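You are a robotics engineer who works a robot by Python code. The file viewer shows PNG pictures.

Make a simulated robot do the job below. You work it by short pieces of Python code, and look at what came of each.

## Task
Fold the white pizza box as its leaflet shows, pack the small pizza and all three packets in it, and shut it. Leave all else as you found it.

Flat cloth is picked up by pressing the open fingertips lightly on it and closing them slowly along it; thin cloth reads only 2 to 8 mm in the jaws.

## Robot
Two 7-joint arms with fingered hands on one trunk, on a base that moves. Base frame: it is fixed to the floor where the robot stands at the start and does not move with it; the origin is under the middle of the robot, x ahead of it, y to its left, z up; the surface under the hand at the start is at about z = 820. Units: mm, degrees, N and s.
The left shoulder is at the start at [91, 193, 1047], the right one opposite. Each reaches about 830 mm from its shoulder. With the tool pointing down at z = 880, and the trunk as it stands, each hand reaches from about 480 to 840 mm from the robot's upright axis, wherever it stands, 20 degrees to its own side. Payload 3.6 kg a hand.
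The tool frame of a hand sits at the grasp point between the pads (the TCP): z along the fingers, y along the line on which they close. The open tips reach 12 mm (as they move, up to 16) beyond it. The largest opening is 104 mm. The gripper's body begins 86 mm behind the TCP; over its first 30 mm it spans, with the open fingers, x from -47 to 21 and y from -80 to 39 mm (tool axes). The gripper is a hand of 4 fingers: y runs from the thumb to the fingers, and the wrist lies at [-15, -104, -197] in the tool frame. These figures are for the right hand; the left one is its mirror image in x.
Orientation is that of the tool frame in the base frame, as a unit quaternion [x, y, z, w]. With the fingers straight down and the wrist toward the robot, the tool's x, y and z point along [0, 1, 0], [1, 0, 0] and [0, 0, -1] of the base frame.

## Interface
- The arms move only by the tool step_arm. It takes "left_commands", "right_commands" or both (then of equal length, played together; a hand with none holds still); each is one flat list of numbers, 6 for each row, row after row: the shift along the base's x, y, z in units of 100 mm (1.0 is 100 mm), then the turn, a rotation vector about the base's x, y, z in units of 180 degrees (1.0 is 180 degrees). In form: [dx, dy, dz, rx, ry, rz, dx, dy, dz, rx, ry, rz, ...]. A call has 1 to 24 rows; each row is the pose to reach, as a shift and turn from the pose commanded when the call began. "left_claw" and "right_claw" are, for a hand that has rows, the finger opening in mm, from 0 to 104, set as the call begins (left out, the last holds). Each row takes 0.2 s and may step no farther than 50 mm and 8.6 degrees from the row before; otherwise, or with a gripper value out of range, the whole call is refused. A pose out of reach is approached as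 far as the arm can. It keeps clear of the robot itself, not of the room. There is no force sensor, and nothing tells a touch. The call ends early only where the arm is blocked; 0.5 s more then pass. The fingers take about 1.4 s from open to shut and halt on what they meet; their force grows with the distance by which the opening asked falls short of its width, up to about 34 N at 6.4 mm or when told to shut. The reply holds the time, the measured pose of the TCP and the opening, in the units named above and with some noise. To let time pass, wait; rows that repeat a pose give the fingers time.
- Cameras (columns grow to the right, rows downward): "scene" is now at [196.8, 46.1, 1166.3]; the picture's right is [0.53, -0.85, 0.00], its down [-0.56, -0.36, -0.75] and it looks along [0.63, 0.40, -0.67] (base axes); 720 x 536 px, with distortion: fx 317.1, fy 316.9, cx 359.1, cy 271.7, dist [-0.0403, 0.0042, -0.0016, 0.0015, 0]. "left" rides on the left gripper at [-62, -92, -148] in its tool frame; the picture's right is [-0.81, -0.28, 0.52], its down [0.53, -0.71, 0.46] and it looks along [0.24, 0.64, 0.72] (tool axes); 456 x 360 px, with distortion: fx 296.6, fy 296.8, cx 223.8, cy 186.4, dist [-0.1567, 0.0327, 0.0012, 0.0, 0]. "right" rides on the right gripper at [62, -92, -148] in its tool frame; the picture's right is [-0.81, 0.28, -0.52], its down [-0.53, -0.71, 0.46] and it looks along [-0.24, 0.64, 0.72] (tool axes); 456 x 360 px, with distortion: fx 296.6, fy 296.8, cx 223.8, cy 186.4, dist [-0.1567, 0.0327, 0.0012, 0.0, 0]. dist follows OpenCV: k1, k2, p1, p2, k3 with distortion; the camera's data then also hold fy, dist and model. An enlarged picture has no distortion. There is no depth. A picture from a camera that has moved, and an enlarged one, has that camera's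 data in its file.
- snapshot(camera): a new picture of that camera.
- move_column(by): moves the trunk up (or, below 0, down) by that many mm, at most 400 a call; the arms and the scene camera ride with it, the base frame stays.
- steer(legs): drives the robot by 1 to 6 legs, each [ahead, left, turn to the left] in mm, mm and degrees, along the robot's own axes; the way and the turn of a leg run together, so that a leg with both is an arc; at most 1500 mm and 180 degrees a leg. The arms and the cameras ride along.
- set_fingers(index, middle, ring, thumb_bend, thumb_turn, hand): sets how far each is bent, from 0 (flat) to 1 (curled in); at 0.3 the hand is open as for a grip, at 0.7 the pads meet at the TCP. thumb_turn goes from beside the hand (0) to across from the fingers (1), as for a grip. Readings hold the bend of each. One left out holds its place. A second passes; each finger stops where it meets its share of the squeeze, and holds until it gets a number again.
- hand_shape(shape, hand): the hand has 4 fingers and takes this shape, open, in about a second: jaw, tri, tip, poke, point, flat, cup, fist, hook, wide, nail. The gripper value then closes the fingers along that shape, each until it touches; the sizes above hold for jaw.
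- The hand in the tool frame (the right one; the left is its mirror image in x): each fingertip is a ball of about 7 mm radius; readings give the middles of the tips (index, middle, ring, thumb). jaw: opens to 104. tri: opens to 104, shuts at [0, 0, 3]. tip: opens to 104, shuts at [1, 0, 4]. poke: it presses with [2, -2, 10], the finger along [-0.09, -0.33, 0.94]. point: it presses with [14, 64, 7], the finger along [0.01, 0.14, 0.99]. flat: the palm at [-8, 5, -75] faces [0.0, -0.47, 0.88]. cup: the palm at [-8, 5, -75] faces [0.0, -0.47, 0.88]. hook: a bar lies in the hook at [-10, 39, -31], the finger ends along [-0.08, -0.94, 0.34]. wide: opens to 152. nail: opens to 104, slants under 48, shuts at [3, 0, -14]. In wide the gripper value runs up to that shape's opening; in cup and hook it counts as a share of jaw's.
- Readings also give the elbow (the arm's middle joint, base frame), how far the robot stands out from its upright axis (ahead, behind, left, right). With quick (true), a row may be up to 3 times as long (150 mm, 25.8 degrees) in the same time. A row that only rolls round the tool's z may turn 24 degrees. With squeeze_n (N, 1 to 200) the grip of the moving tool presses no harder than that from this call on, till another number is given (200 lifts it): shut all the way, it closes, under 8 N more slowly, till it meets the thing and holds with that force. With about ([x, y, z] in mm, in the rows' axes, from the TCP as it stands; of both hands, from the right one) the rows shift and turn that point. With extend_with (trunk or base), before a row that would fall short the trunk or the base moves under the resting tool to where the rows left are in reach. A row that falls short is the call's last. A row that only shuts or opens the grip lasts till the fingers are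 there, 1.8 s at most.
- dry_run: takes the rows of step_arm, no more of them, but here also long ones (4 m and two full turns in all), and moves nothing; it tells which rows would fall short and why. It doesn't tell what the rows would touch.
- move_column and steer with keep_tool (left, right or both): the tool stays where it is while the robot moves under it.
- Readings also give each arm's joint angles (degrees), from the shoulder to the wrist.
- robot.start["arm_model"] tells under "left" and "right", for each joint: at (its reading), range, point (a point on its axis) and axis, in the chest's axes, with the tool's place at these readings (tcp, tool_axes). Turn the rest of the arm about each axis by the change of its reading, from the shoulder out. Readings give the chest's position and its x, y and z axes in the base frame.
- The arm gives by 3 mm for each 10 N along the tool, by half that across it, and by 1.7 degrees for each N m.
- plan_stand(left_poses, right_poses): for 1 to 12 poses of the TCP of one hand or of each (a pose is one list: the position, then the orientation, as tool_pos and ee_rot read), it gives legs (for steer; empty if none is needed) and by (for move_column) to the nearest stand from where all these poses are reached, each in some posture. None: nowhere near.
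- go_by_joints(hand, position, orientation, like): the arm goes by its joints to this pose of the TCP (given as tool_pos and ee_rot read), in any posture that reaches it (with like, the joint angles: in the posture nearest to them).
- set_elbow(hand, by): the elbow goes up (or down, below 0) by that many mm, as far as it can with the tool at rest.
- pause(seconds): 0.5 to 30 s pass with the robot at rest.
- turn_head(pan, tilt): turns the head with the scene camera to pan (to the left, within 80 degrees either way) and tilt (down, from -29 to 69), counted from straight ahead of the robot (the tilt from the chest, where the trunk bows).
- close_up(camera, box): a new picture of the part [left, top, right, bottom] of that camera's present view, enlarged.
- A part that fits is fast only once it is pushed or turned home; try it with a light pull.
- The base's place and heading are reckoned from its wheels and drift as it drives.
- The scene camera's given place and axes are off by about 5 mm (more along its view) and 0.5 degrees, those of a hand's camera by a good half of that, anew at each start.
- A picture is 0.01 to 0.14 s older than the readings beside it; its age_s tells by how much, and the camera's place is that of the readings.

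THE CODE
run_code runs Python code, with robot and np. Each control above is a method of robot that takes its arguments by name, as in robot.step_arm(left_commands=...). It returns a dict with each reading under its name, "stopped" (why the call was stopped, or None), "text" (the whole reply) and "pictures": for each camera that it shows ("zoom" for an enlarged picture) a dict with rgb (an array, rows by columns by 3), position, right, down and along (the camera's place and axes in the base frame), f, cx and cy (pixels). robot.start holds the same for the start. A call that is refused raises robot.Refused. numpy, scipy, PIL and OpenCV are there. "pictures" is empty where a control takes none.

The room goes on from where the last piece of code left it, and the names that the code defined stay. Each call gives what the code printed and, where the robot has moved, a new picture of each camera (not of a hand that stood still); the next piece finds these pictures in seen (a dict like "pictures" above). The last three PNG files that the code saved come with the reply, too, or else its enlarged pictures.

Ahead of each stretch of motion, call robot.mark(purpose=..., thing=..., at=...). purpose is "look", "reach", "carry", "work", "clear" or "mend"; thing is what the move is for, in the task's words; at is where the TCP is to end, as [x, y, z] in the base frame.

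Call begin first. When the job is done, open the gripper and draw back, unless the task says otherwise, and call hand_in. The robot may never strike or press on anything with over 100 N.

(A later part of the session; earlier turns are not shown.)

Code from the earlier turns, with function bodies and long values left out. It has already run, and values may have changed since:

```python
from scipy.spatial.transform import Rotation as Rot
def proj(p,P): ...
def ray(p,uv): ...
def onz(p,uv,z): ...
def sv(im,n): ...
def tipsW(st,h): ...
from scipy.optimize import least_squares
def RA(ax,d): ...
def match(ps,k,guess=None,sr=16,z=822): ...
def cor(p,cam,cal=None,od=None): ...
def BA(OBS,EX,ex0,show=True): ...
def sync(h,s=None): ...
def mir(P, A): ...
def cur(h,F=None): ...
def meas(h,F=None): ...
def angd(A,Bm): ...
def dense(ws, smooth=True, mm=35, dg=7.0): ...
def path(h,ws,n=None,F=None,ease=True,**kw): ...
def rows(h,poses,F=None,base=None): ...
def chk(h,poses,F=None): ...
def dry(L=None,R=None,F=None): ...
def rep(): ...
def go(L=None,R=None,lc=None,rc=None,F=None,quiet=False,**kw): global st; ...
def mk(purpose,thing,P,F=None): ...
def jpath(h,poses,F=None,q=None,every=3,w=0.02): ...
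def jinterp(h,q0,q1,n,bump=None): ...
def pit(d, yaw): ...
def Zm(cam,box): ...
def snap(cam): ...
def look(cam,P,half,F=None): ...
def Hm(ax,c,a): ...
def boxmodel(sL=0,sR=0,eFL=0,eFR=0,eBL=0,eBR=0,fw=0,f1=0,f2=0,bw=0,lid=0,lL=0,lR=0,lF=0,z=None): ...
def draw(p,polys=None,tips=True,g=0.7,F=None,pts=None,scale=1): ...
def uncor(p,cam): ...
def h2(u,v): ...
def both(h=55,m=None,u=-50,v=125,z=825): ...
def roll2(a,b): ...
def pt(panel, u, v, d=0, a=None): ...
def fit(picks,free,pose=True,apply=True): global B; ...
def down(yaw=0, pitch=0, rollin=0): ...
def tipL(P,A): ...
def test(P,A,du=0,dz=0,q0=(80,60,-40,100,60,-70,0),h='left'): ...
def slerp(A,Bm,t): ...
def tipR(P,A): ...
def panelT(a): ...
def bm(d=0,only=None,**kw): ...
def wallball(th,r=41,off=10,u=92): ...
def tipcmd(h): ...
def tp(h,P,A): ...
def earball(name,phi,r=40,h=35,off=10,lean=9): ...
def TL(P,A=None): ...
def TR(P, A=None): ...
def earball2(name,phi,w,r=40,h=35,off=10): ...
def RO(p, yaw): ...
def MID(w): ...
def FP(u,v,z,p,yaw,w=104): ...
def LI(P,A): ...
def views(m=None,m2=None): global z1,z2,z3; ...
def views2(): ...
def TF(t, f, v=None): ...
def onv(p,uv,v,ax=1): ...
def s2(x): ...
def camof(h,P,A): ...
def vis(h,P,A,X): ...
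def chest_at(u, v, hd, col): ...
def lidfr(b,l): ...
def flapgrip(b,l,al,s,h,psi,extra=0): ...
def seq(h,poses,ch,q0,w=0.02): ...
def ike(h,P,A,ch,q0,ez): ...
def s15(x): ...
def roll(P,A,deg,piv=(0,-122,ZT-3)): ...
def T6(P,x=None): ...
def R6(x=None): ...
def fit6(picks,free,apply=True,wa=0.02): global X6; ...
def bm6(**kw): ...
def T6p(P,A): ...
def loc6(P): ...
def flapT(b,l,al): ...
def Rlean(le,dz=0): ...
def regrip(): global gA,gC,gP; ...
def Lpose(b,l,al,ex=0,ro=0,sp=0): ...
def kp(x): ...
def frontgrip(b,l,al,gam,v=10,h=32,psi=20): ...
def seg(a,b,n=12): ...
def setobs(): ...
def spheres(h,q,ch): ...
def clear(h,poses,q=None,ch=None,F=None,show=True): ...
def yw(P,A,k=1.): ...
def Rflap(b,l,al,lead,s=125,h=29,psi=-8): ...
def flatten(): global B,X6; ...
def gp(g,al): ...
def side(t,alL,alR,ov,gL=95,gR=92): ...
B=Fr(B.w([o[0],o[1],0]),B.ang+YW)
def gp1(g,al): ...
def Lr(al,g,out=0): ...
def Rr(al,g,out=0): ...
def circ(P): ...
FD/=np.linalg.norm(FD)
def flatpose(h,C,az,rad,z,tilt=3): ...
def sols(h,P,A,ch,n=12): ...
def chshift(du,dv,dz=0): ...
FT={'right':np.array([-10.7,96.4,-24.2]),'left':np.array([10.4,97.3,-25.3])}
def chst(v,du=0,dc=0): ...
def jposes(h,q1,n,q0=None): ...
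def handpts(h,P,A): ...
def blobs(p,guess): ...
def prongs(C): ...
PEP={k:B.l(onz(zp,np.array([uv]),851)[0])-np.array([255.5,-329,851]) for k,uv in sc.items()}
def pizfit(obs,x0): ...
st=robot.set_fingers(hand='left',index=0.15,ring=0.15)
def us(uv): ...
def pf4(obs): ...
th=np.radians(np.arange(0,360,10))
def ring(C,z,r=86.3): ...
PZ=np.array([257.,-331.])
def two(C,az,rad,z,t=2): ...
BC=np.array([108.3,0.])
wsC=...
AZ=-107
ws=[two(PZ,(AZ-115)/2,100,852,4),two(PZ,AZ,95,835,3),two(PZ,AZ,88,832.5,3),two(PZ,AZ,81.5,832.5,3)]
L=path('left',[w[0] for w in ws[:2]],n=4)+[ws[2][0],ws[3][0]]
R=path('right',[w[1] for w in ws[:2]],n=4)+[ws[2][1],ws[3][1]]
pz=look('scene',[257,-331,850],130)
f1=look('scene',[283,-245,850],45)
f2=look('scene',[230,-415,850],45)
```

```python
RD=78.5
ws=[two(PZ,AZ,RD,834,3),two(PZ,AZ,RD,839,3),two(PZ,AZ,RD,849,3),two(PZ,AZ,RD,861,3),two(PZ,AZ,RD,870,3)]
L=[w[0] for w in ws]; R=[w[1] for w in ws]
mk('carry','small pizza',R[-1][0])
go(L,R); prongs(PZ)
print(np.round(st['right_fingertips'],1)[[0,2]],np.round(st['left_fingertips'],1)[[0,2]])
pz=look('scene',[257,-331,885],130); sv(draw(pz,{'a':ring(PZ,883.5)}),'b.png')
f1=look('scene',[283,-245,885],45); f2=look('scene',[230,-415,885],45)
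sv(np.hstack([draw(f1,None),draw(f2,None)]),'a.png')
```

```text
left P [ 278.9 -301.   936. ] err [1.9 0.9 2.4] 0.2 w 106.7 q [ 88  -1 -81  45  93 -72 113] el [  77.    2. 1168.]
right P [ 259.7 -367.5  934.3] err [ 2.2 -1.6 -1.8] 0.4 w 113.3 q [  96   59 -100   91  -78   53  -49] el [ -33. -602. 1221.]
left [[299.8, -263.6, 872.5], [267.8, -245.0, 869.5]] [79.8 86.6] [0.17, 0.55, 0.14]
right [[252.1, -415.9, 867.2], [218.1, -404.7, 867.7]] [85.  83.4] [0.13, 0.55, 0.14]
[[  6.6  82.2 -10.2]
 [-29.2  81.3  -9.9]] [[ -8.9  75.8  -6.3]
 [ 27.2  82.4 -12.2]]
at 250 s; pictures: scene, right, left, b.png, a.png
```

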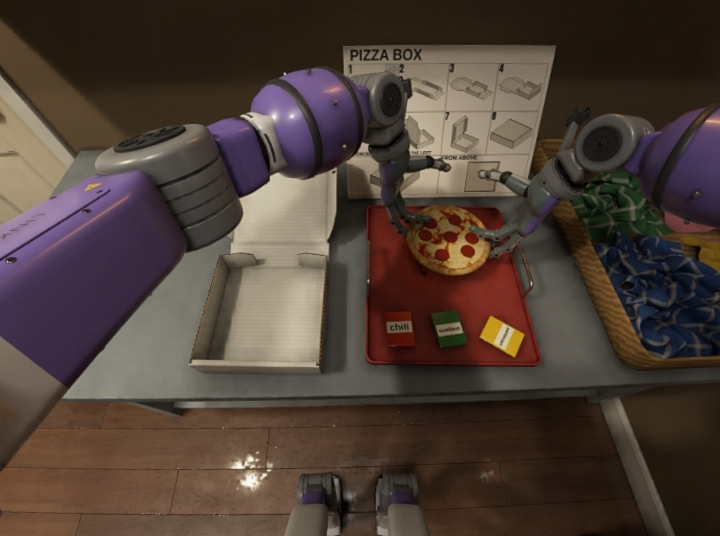

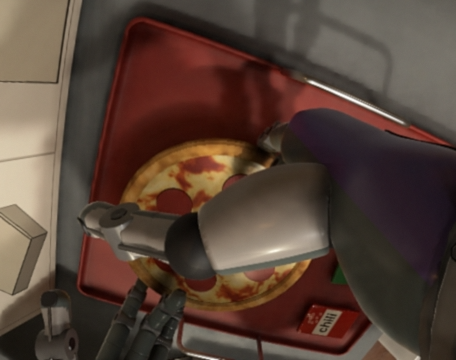

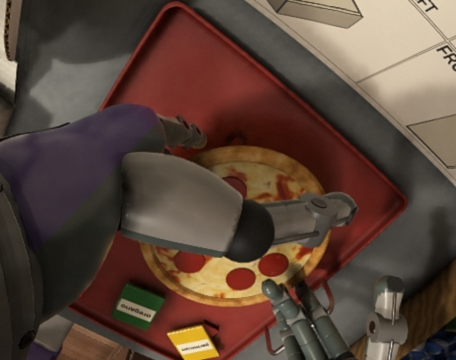

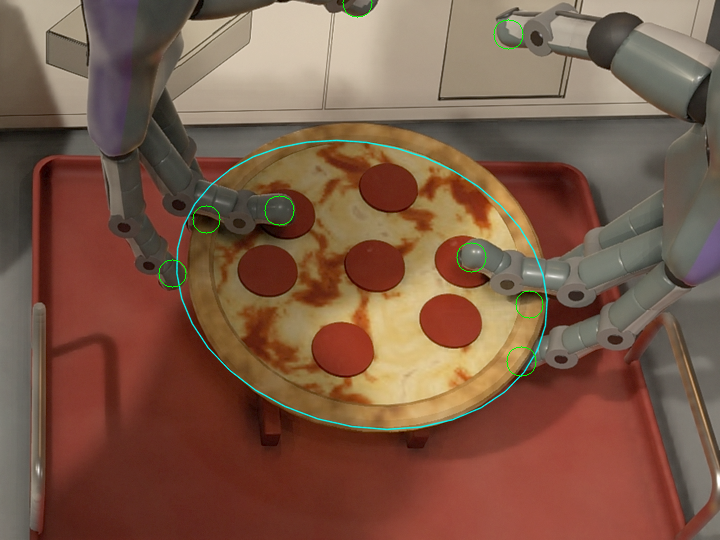

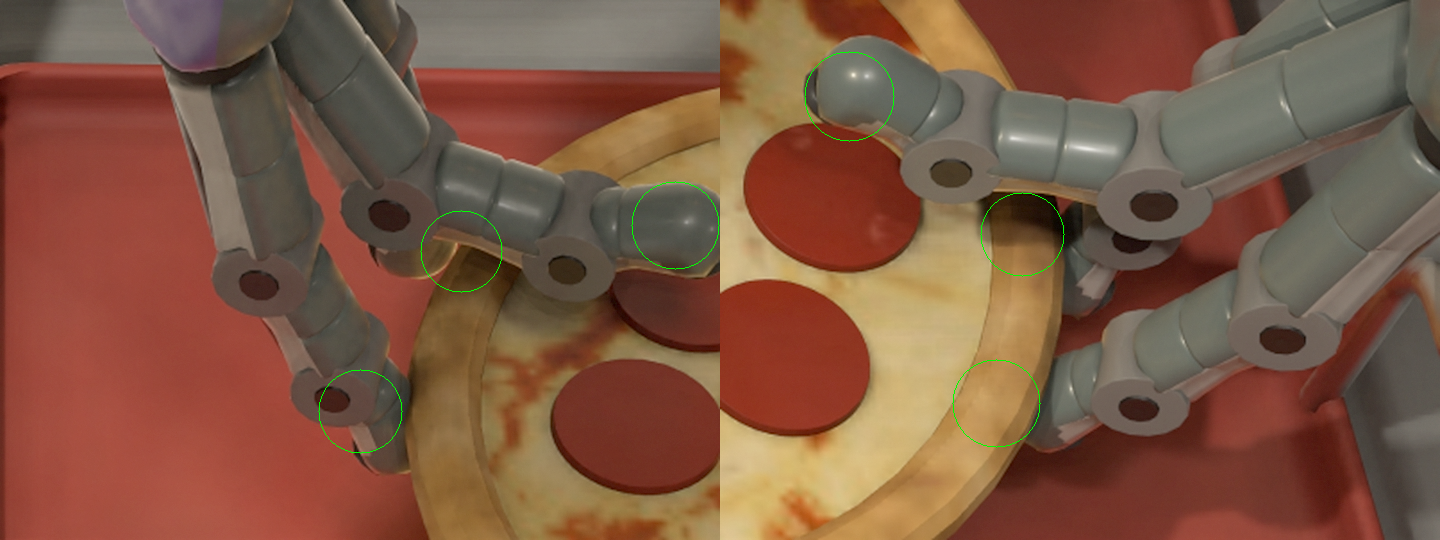

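```python
pz2=look('scene',[257,-331,885],130)
f1=look('scene',[283,-245,885],45); f2=look('scene',[230,-415,885],45)
sv(draw(pz2,{'a':ring(PZ,883.5)}),'b.png');sv(np.hstack([draw(f1,None),draw(f2,None)]),'a.png')
print(st['t'],{k:v for k,v in pz2.items() if k!='rgb'})
```

```text
248.7 {'position': array([ 269.5,  113.8, 1369.4]), 'right': array([ 0.4, -0.9, -0. ]), 'down': array([-0.8, -0.3, -0.5]), 'along': array([ 0.5,  0.2, -0.8]), 'f': 1310.9, 'cx': 0.6, 'cy': 431.5, 'age_s': 0.034}
at 251 s; pictures: b.png, a.png
```

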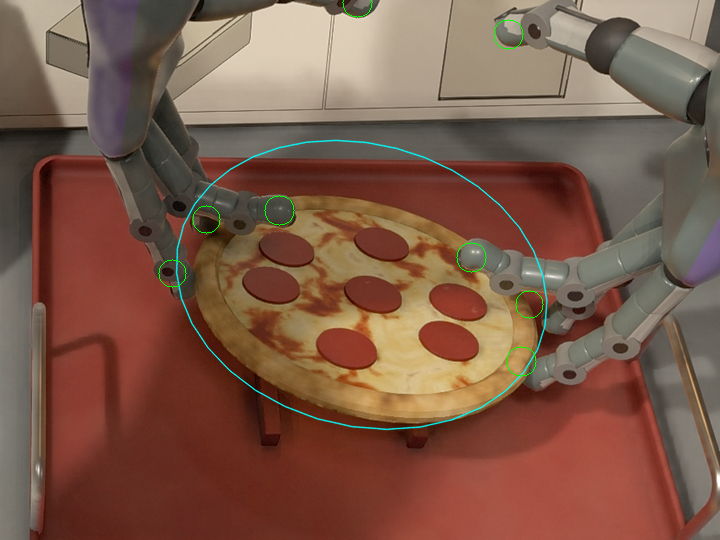

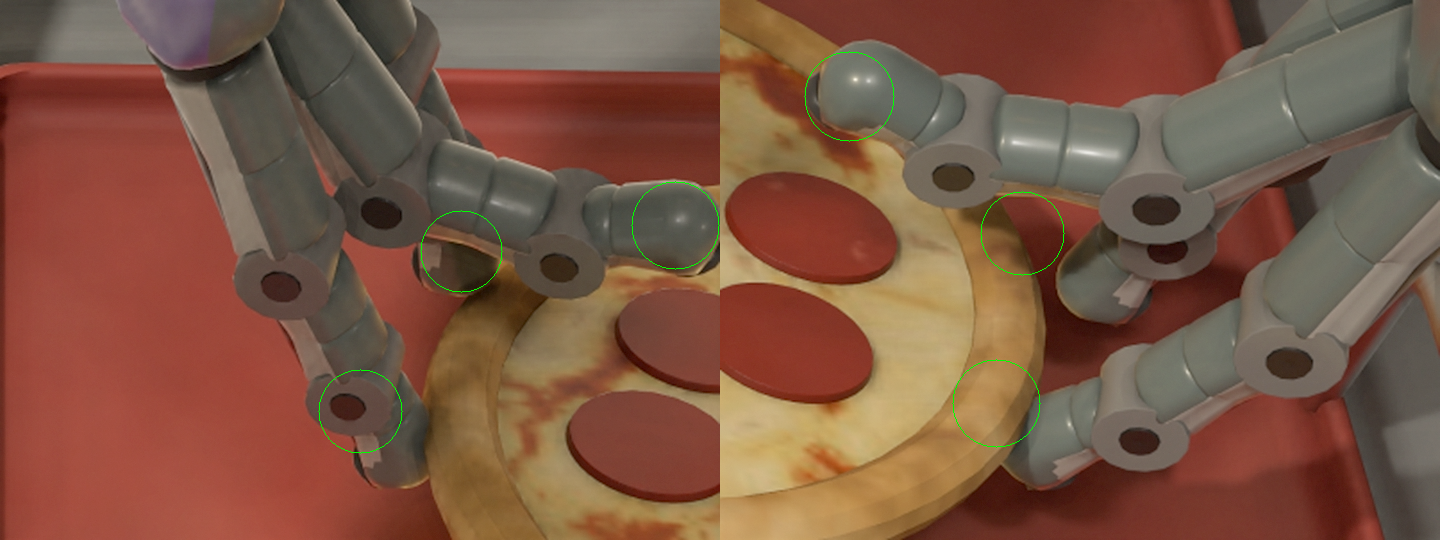

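```python
xt=pizfit([(pz2,k,np.array(uv,float)) for k,uv in dict(A=(286,248),Bk=(381,244),C=(373,294),D=(271,285),E=(458,302),F=(448,340),G=(346,348)).items()],np.array([257,-331,870,0,20,0.]))
st=robot.pause(seconds=0.5); print(st['text']); prongs(PZ)
pz3=look('scene',[257,-331,885],130)
f1=look('scene',[283,-245,885],45); f2=look('scene',[230,-415,885],45)
sv(draw(pz3,{'a':ring(PZ,883.5)}),'b.png');sv(np.hstack([draw(f1,None),draw(f2,None)]),'a.png')
```

```text
[ 267.4 -342.7  855.6    5.7   14.1    0.1] 0.3
t: 251.9
left_tool_pos: [703.9, 129.7, 935.7]
left_ee_rot: [-0.023, 0.86, -0.51, 0.015]
left_grip_width: 110.1
left_shape: fingers
left_bend: [0.14, 0.55, 0.15, 0.55, 0.54]
left_fingertips: [[-7.4, 80.3, -7.4], [10.4, 25.8, 4.3], [32.9, 77.7, -6.7], [-66.7, -30.8, -15.8]]
left_joint angles: [88.3, -0.8, -81.0, 44.6, 92.7, -72.3, 112.3]
left_elbow: [409.8, 343.3, 1168.2]
right_tool_pos: [709.3, 60.8, 934.3]
right_ee_rot: [0.86, 0.028, -0.014, -0.509]
right_grip_width: 123.7
right_shape: fingers
right_bend: [0.04, 0.55, 0.11, 0.39, 0.54]
right_fingertips: [[0.8, 90.9, -18.8], [-10.9, 27.3, 3.3], [-35.9, 84.6, -13.2], [67.1, -31.6, -15.6]]
right_joint angles: [95.5, 59.4, -99.6, 90.5, -77.5, 52.7, -49.1]
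right_elbow: [516.6, -260.4, 1221.3]
trunk travel left (down, up): [-488.0, 48.0]
robot x, y, heading: [151.0, 74.2, 20.9]
stands out: [640.0, 260.0, 260.0, 514.0]
chest position: [173.3, 83.5, 1270.5]
chest axes: [[0.8913, 0.3406, -0.2992], [-0.3569, 0.9341, 0.0], [0.2795, 0.1068, 0.9542]]
head pan, tilt: [0.0, 58.1]
left [[299.2, -260.2, 868.8], [260.1, -250.0, 870.7]] [82.4 81. ] [0.14, 0.55, 0.15]
right [[243.4, -425.4, 863.7], [210.6, -407.2, 866.3]] [95.3 89.2] [0.04, 0.55, 0.11]
at 252 s; pictures: scene, b.png, a.png
```

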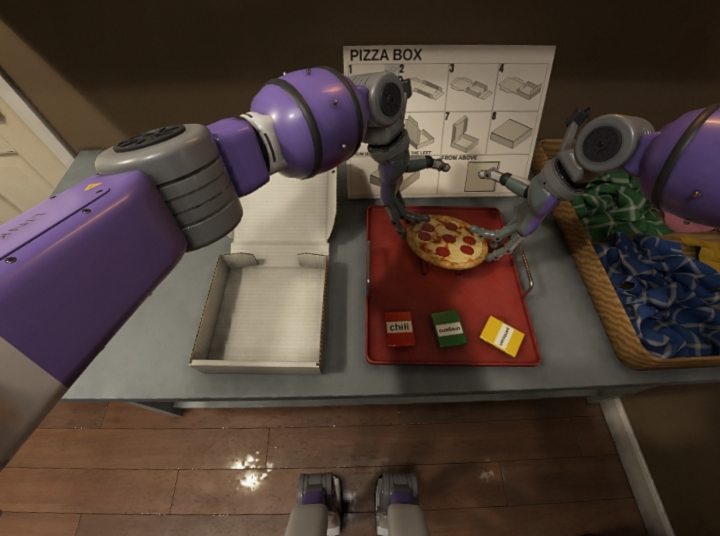

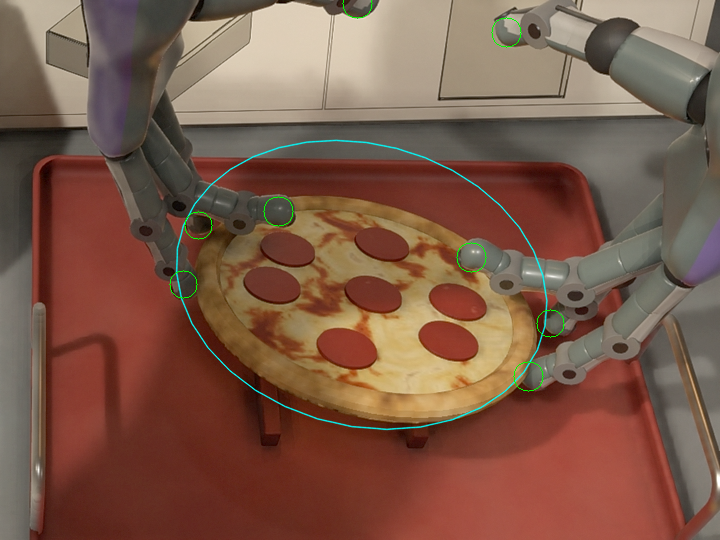

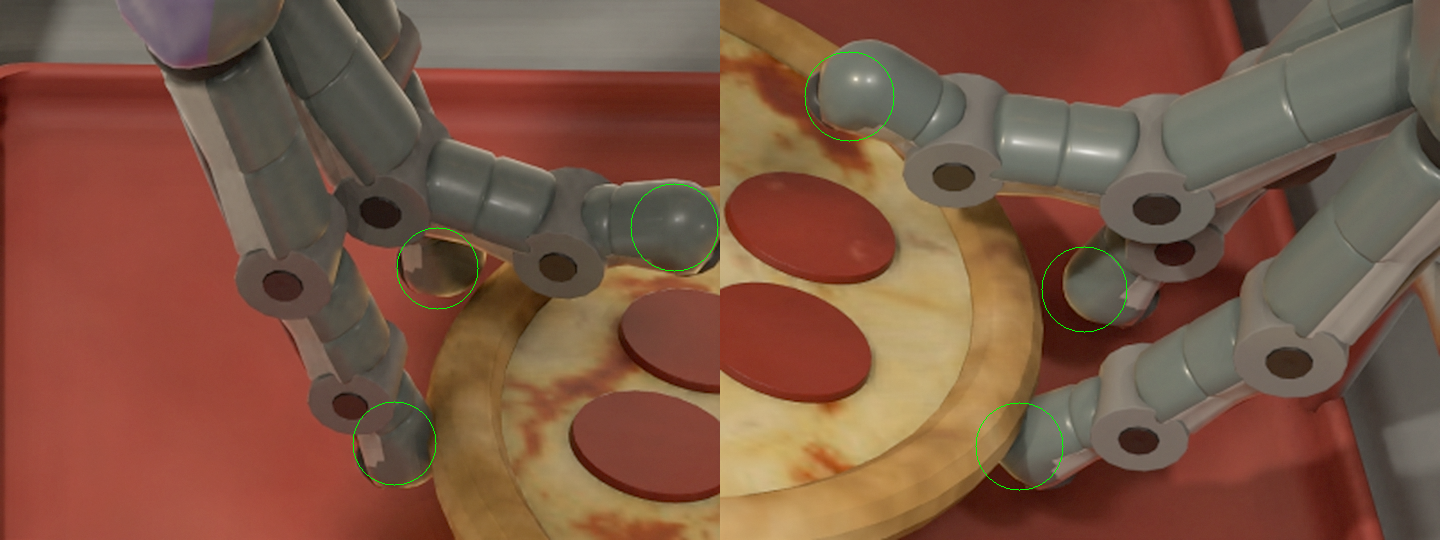

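```python
a=look('left',[235,-420,880],60); b=look('right',[280,-250,880],60)
sv(np.hstack([draw(a,None,scale=1.6),draw(b,None,scale=1.6)]),'a.png')
c=look('scene',[245,-430,885],30); d=look('scene',[200,-335,835],70)
sv(np.hstack([draw(c,None),draw(d,None)]),'b.png')
pl=snap('left'); pr=snap('right'); sv(np.hstack([draw(pl,None,scale=1.6),draw(pr,None,scale=1.6)]),'c.png')
for uv in[(270,445),(418,446)]: print(B.l(onz(pz3,np.array(uv,float),824)).round(1))
```

```text
[[ 198.3 -293.3  824. ]]
[[ 198.3 -365.3  824. ]]
at 252 s; pictures: a.png, b.png, c.png
```

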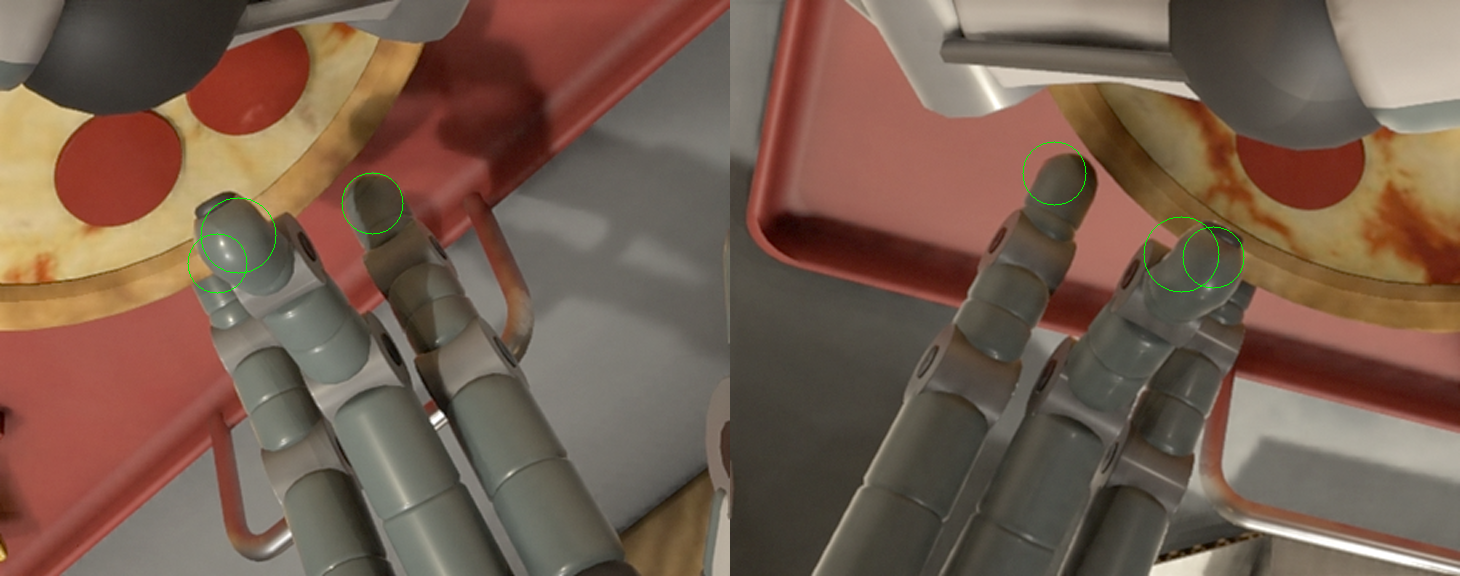

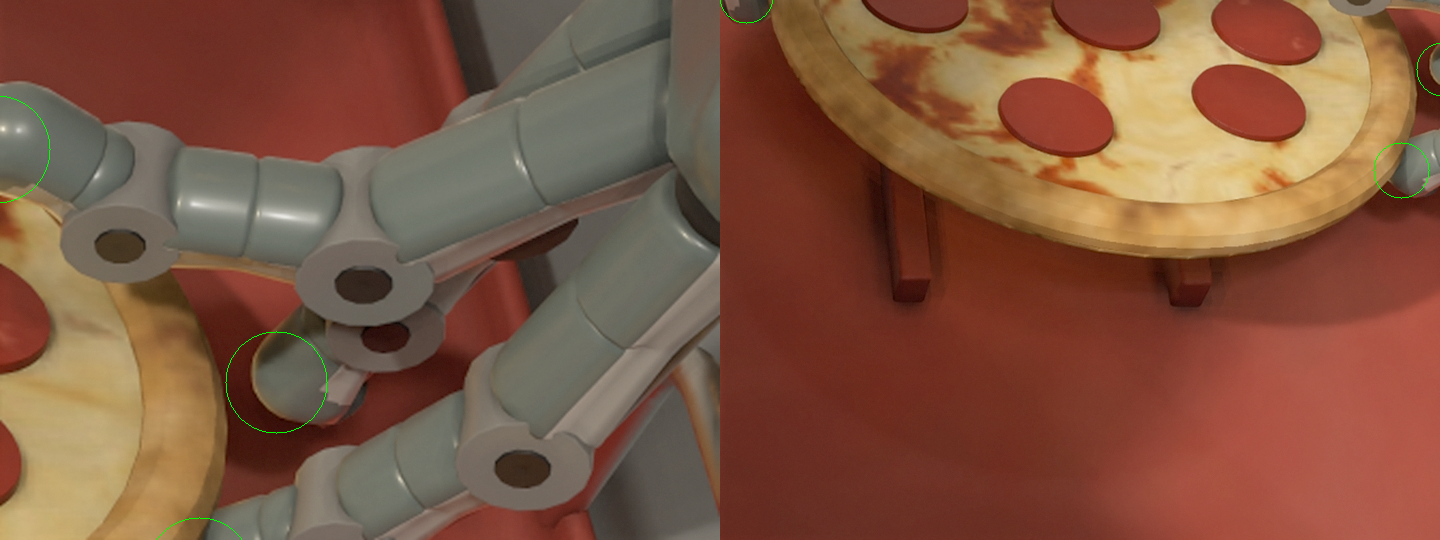

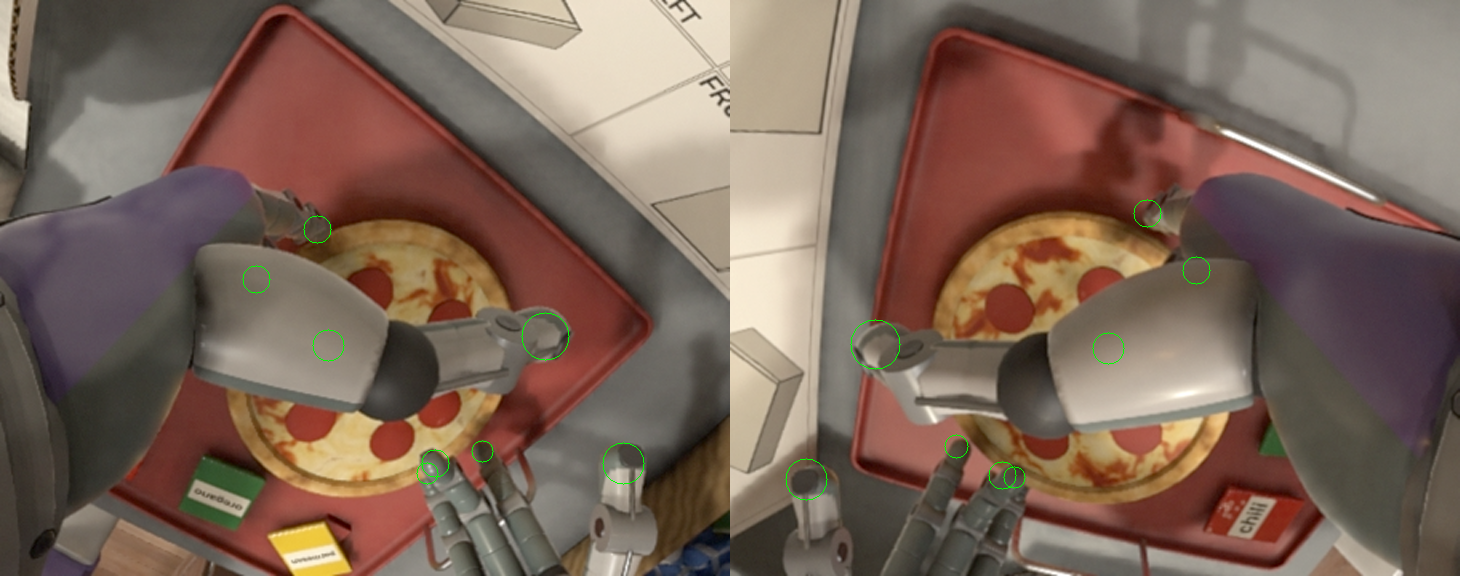

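```python
def u16(uv): return (np.array(uv,float)-0.3)/1.6
o3=[(pz3,k,np.array(uv,float)) for k,uv in dict(A=(287,249),Bk=(381,244),C=(373,294),D=(272,285),E=(458,302),F=(448,340),G=(346,348)).items()]
o3+=[(pl,'F',u16((392,440))),(pr,'Bk',u16((279,307)))]
xt=pizfit(o3,np.array([262,-338,865,0,14,0.]))
Rm=Rot.from_euler('xyz',xt[3:],degrees=True).as_matrix()
for h in('left','right'):
    for i in(0,2):
        t=Rm.T@(B.l(tipsW(st,h)[i])-xt[:3]); print(h,i,'rad',round(np.hypot(*t[:2]),1),'z',round(t[2],1))
rg=lambda x,dz: x[:3]+(Rot.from_euler('xyz',x[3:],degrees=True).as_matrix()@np.c_[86.3*np.cos(th),86.3*np.sin(th),np.full(len(th),dz)].T).T
pol={'a':rg(xt,-4)}; print(pol['a'][:,2].min(),pol['a'][:,2].max())
pp=[xt[:3]+Rm@v for v in PEP.values()]
sv(np.hstack([draw(pl,pol,scale=1.6,pts=pp),draw(pr,pol,scale=1.6,pts=pp)]),'c.png'); sv(draw(pz3,pol,pts=pp),'b.png')
```

```text
[ 254.8 -337.   870.9    6.7   15.    -0.3] 3.3
left 0 rad 88.7 z 0.3
left 2 rad 86.6 z -9.2
right 0 rad 89.4 z 0.6
right 2 rad 82.8 z -7.5
842.7265303232463 891.4893317149174
at 252 s; pictures: c.png, b.png
```

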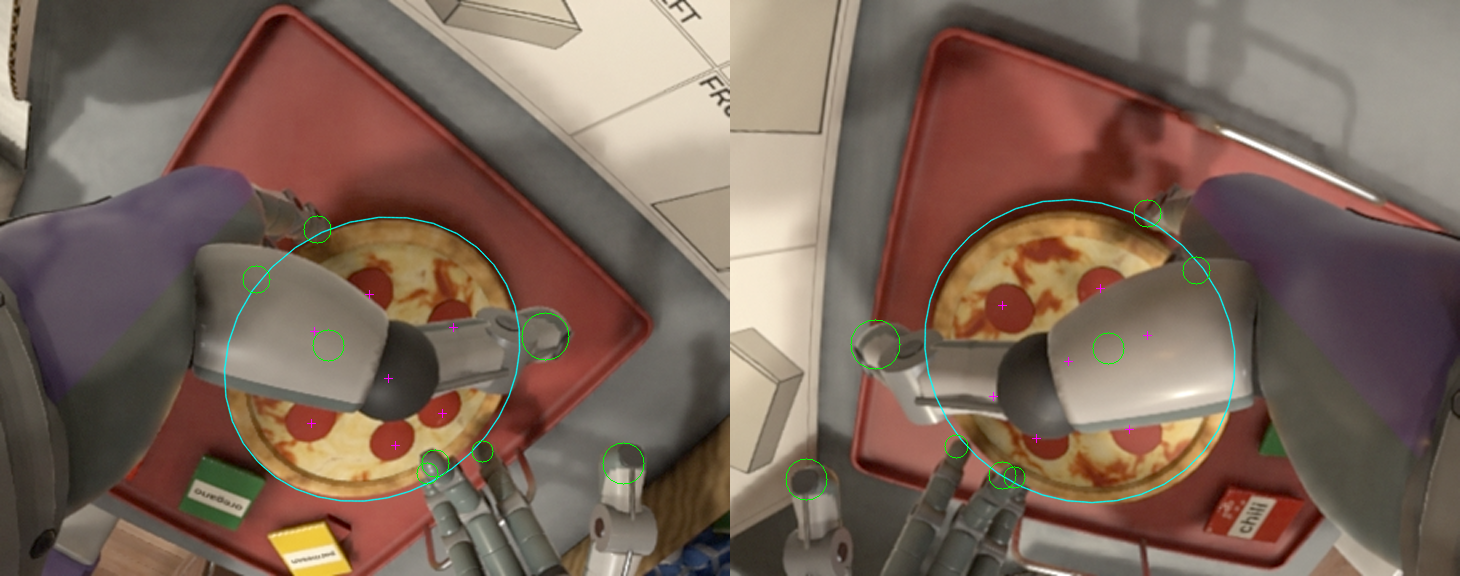

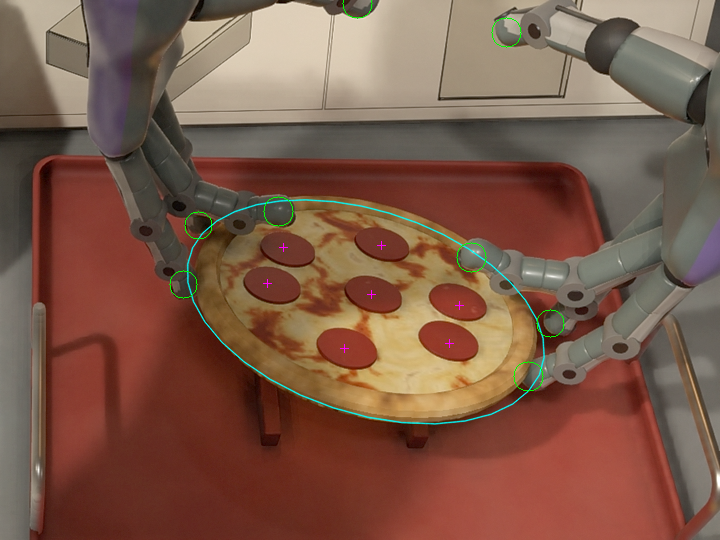

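```python
ws=[two(PZ,AZ,RD,865,3),two(PZ,AZ,RD,858,3),two(PZ,AZ,79.5,851,3),two(PZ,AZ,81,844,3),two(PZ,AZ,85,839,3),two(PZ,AZ,93,838,3),two(PZ,AZ,106,846,5),two(PZ,AZ,117,860,8),two(PZ,AZ,122,872,11)]
L=[w[0] for w in ws]; R=[w[1] for w in ws]
print(chk('left',L),chk('right',R)); clear('left',L); clear('right',R)
mk('mend','small pizza',R[-1][0])
ok=go(L,R); prongs(PZ)
pz=look('scene',[257,-331,850],130); sv(draw(pz,{'a':ring(PZ,846)}),'b.png')
```

```text
[21.7  3. ] [21.8  3. ]
left {'table': (122, 5, 8), 'box': (128, 6, 8), 'handles': (78, 5, 8), 'pizza': (95, 4, 8)} [ 86.   6. -76.  44.  99. -74. 102.]
right {'table': (124, 5, 8), 'box': (321, 3, 8), 'handles': (62, 5, 8), 'pizza': (100, 4, 8)} [ 90.  68. -95.  88. -64.  51. -67.]
left P [ 293.7 -250.7  942.1] err [1.2 0.4 0.9] 0.3 w 110.4 q [ 86   6 -77  44 100 -73 102] el [  78.   41. 1157.]
right P [ 244.7 -416.5  944.2] err [2.8 0.1 0.4] 0.1 w 123.7 q [ 89  67 -94  87 -64  52 -67] el [ -74. -628. 1220.]
left [[311.2, -219.5, 869.5], [270.1, -214.4, 873.3]] [124.  117.4] [0.14, 0.55, 0.18]
right [[231.1, -464.0, 865.6], [198.4, -441.2, 873.9]] [135.5 124.7] [0.03, 0.55, 0.15]
at 254 s; pictures: scene, right, left, b.png
```

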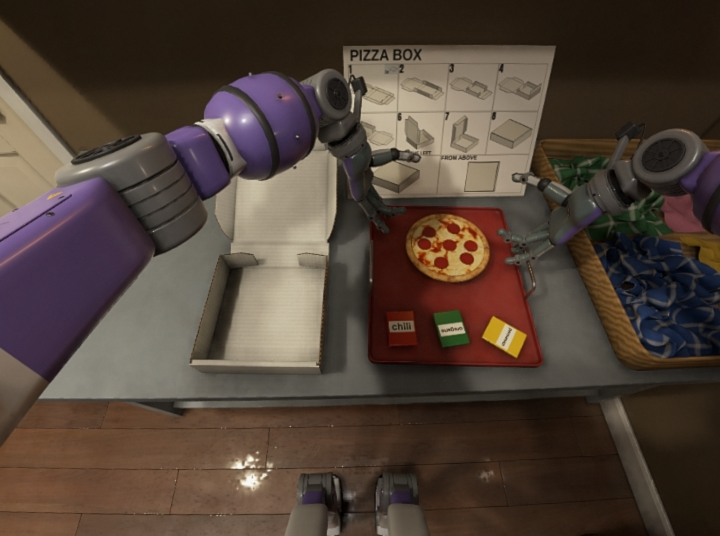

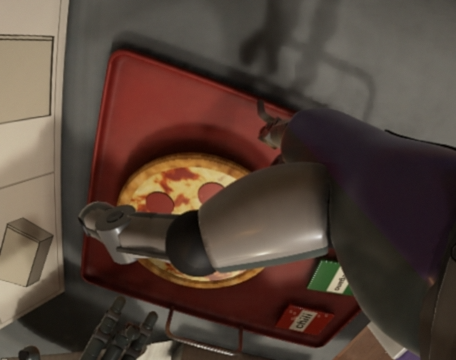

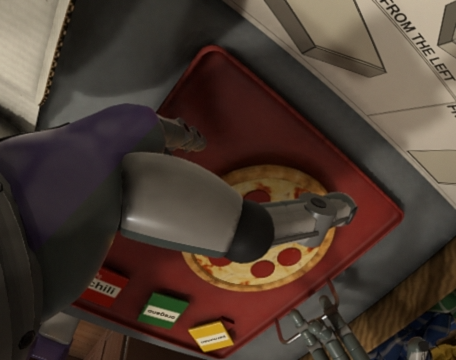

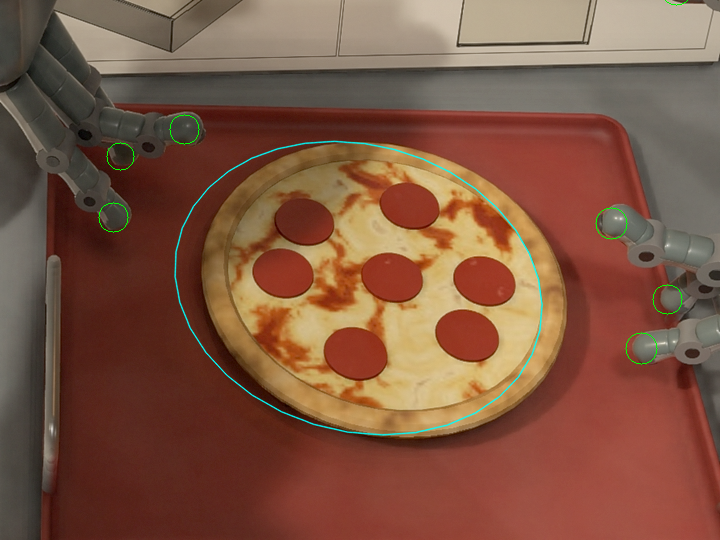

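```python
st=robot.hand_shape(shape='wide',hand='right'); st=robot.hand_shape(shape='wide',hand='left')
print(st['text'])
for h in('left','right'): print(h,np.array([B.l(t) for t in tipsW(st,h)]).round(1).tolist())
pz=look('scene',[257,-340,850],130); sv(draw(pz,None),'b.png')
f1=look('scene',[283,-205,905],55); f2=look('scene',[215,-465,905],55)
sv(np.hstack([draw(f1,None),draw(f2,None)]),'a.png')
pl=snap('left'); pr=snap('right'); sv(np.hstack([draw(pl,None,scale=1.6),draw(pr,None,scale=1.6)]),'c.png')
```

```text
t: 256.2
left_tool_pos: [700.2, 182.3, 942.2]
left_ee_rot: [-0.024, 0.821, -0.57, 0.019]
left_grip_width: 126.0
left_shape: wide
left_bend: [0.14, 0.19, 0.13, 0.0, 0.9]
left_fingertips: [[-6.4, 82.6, -14.1], [11.1, 78.4, -8.6], [27.1, 83.4, -15.3], [-3.4, -82.8, -11.4]]
left_joint angles: [86.4, 6.3, -77.1, 44.1, 100.1, -72.8, 102.3]
left_elbow: [396.6, 380.7, 1156.7]
right_tool_pos: [711.1, 11.0, 946.1]
right_ee_rot: [0.822, 0.023, -0.016, -0.569]
right_grip_width: 151.8
right_shape: wide
right_bend: [0.14, 0.16, 0.13, 0.0, 1.0]
right_fingertips: [[6.6, 82.4, -13.9], [-10.7, 82.6, -13.8], [-27.8, 83.4, -16.8], [0.7, -83.6, -15.2]]
right_joint angles: [89.2, 67.3, -93.8, 87.6, -64.6, 51.9, -66.7]
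right_elbow: [487.6, -298.8, 1216.4]
trunk travel left (down, up): [-488.0, 48.0]
robot x, y, heading: [151.0, 74.2, 20.9]
stands out: [661.0, 260.0, 273.0, 533.0]
chest position: [172.9, 83.5, 1271.3]
chest axes: [[0.8918, 0.3406, -0.2978], [-0.357, 0.9341, -0.0005], [0.2781, 0.1067, 0.9546]]
head pan, tilt: [0.0, 58.1]
left [[312.0, -212.0, 869.8], [293.4, -213.2, 871.7], [280.4, -200.9, 869.3], [291.1, -268.7, 1023.8]]
right [[238.0, -456.8, 873.9], [221.5, -451.7, 873.7], [204.3, -449.6, 874.0], [249.3, -400.4, 1029.7]]
at 256 s; pictures: scene, right, left, b.png, a.png, c.png
```

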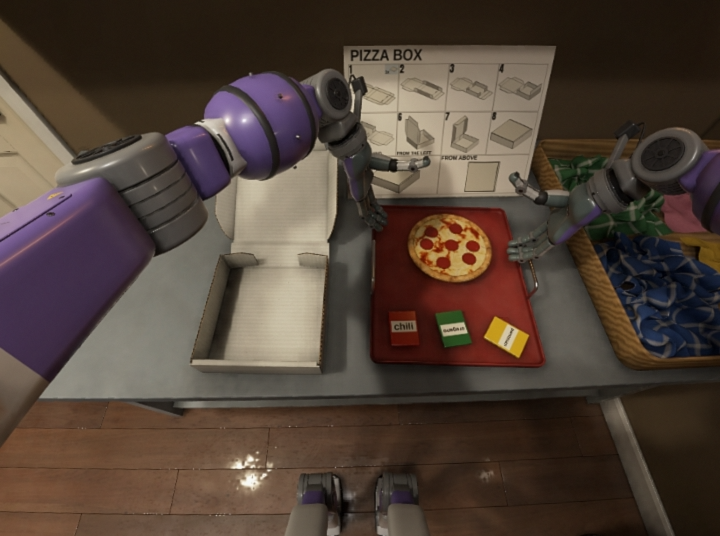

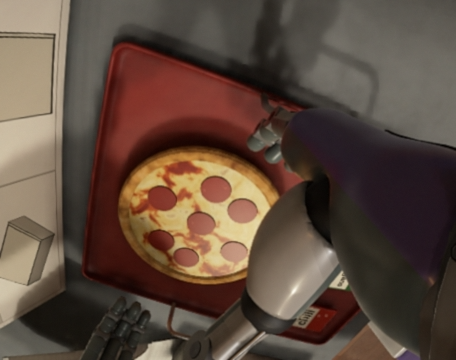

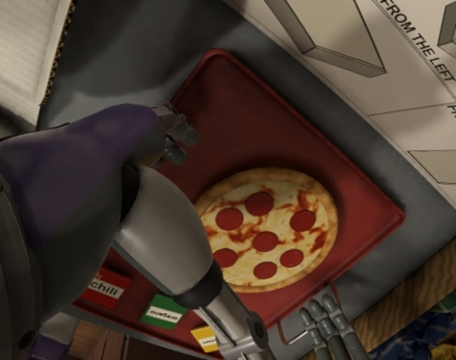

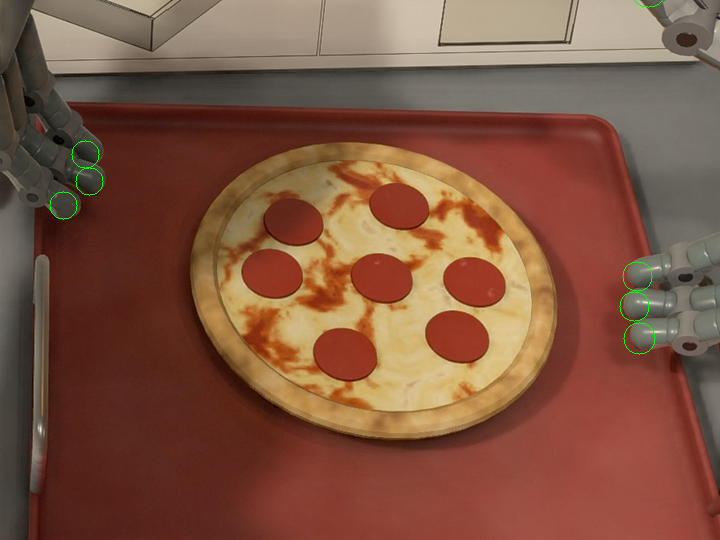

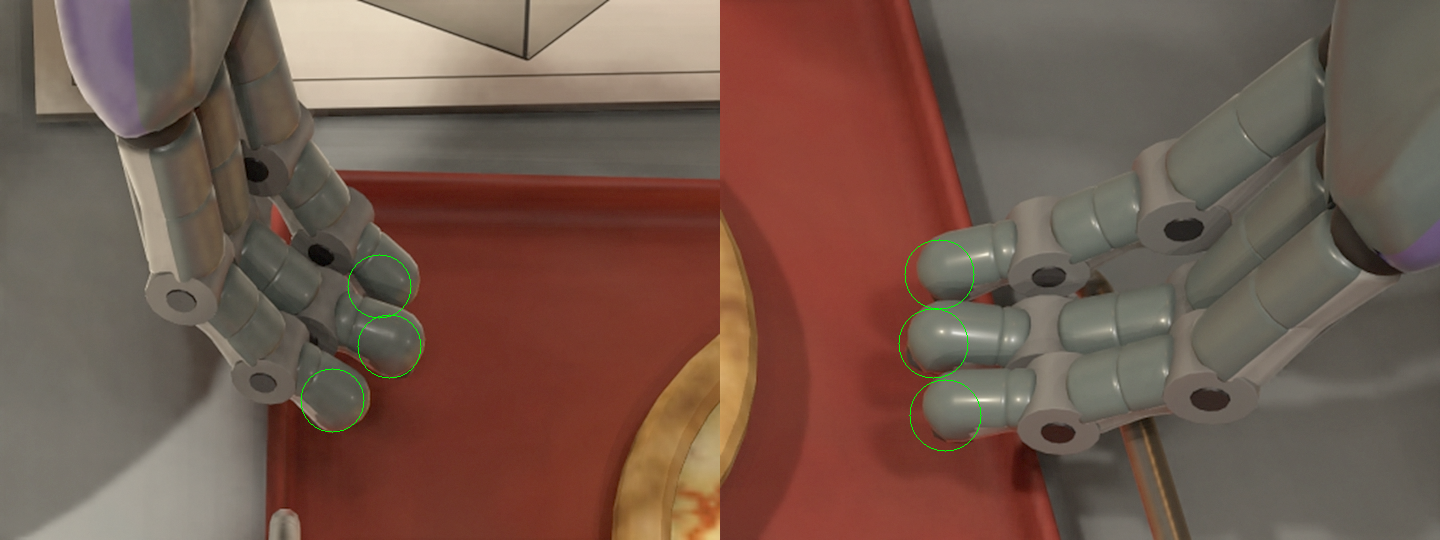

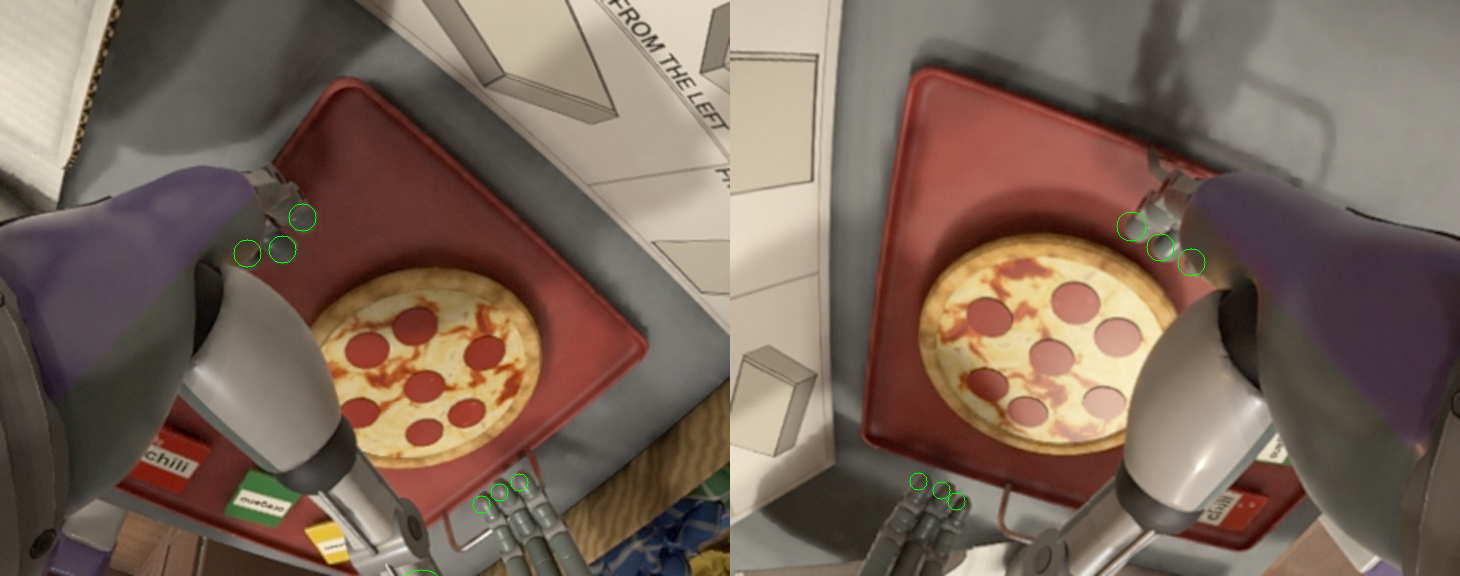

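```python
o4=[(pz,k,np.array(uv,float)) for k,uv in dict(A=(294,221),Bk=(399,205),C=(381,278),D=(272,273),E=(474,281),F=(457,336),G=(345,354)).items()]
o4+=[(pl,k,u16(uv)) for k,uv in dict(A=(415,325),Bk=(484,352),C=(424,385),D=(367,350),E=(466,412),F=(425,432)).items()]
o4+=[(pr,k,u16((uv[0]-730,uv[1]))) for k,uv in dict(A=(988,383),Bk=(989,316),C=(1051,357),D=(1027,411),E=(1075,302),F=(1118,337),G=(1104,402)).items()]
# free bundle for each pepperoni
for k in 'A Bk C D E F'.split():
    ob=[(p_,uv) for p_,kk,uv in o4 if kk==k]
    s=least_squares(lambda x: np.concatenate([(proj(p_,B.w(x))[0]-uv)/p_['f']*np.linalg.norm(B.w(x)-p_['position']) for p_,uv in ob]),[255,-340,851]); print(k,s.x.round(1),s.fun.round(1))
x4=pf4(o4)
for h,p_,tip,uvs,offs in(('right',f2,2,[(1057-720,432),(1210-720,398)],(8,10.5)),('right',f2,0,[(1047-720,277),(1183-720,229)],(6,5.5)),('right',f2,1,[(1045-720,338),(1188-720,325)],(0,0))):
    P,A=meas(h); t=np.array(st[h+'_fingertips'][tip]); sg=-1
    for uv,off in zip(uvs,offs):
        o=p_['position']; d=np.array(ray(p_,np.array(uv,float))).reshape(-1)[-3:]
        ol=A.T@(B.l(o)-P); dl=A.T@(B.R.T@d); k=(t[0]+sg*off-ol[0])/dl[0]; q=ol+k*dl
        print(h,tip,q.round(1),'along FD',round((q-t)@FD,1),'palmar',round((q-t)@np.array([0,-FD[2],FD[1]]),1))
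pol={'a':ring(x4,x4[2]-4)}
sv(draw(pz,pol),'a.png'); sv(np.hstack([draw(pl,pol,scale=1.6),draw(pr,pol,scale=1.6)]),'c.png')
```

```text
A [ 286.2 -312.1  849.2] [-1.1  1.9 -0.3  2.6 -3.2 -1.1]
Bk [ 296.7 -364.4  848.9] [-1.2  2.  -0.1  2.5 -3.  -1. ]
C [ 253.1 -349.5  848.8] [-0.9  1.5 -0.6  2.6 -2.9 -1.4]
D [ 255.1 -298.7  849.6] [-0.6  1.4 -0.6  2.2 -2.7 -1. ]
E [ 251.3 -392.9  848.8] [-1.   1.9 -0.2  2.6 -3.  -1.3]
F [ 220.2 -379.8  849.4] [-0.4  1.3 -1.   2.6 -3.1 -1.6]
[ 253.4 -347.   849.3   -1.4] [-1.3  2.  -1.   1.9 -0.5  1.2 -0.5  1.9 -0.7  1.7 -0.7  1.1 -0.3  1.5 -0.6  2.8 -0.1  2.9 -0.3  3.1 -0.7  2.3 -0.1  3.2 -1.   2.3 -3.  -0.7 -2.9 -0.8 -2.9
 -1.3 -2.2 -1.2 -2.9 -1.  -3.4 -1.5 -2.7 -1.3]
right 2 [-35.8  77.  -35.9] along FD -15.5 palmar -13.0
right 2 [-38.3  62.3 -59.8] along FD -40.5 palmar -25.6
right 0 [  0.6  75.6 -32.8] along FD -15.7 palmar -12.6
right 0 [  1.1  61.8 -54.8] along FD -38.9 palmar -24.1
right 1 [-10.7  80.2 -33.1] along FD -12.1 palmar -15.2
right 1 [-10.7  75.5 -56.7] along FD -28.5 palmar -32.9
at 256 s; pictures: a.png, c.png
```

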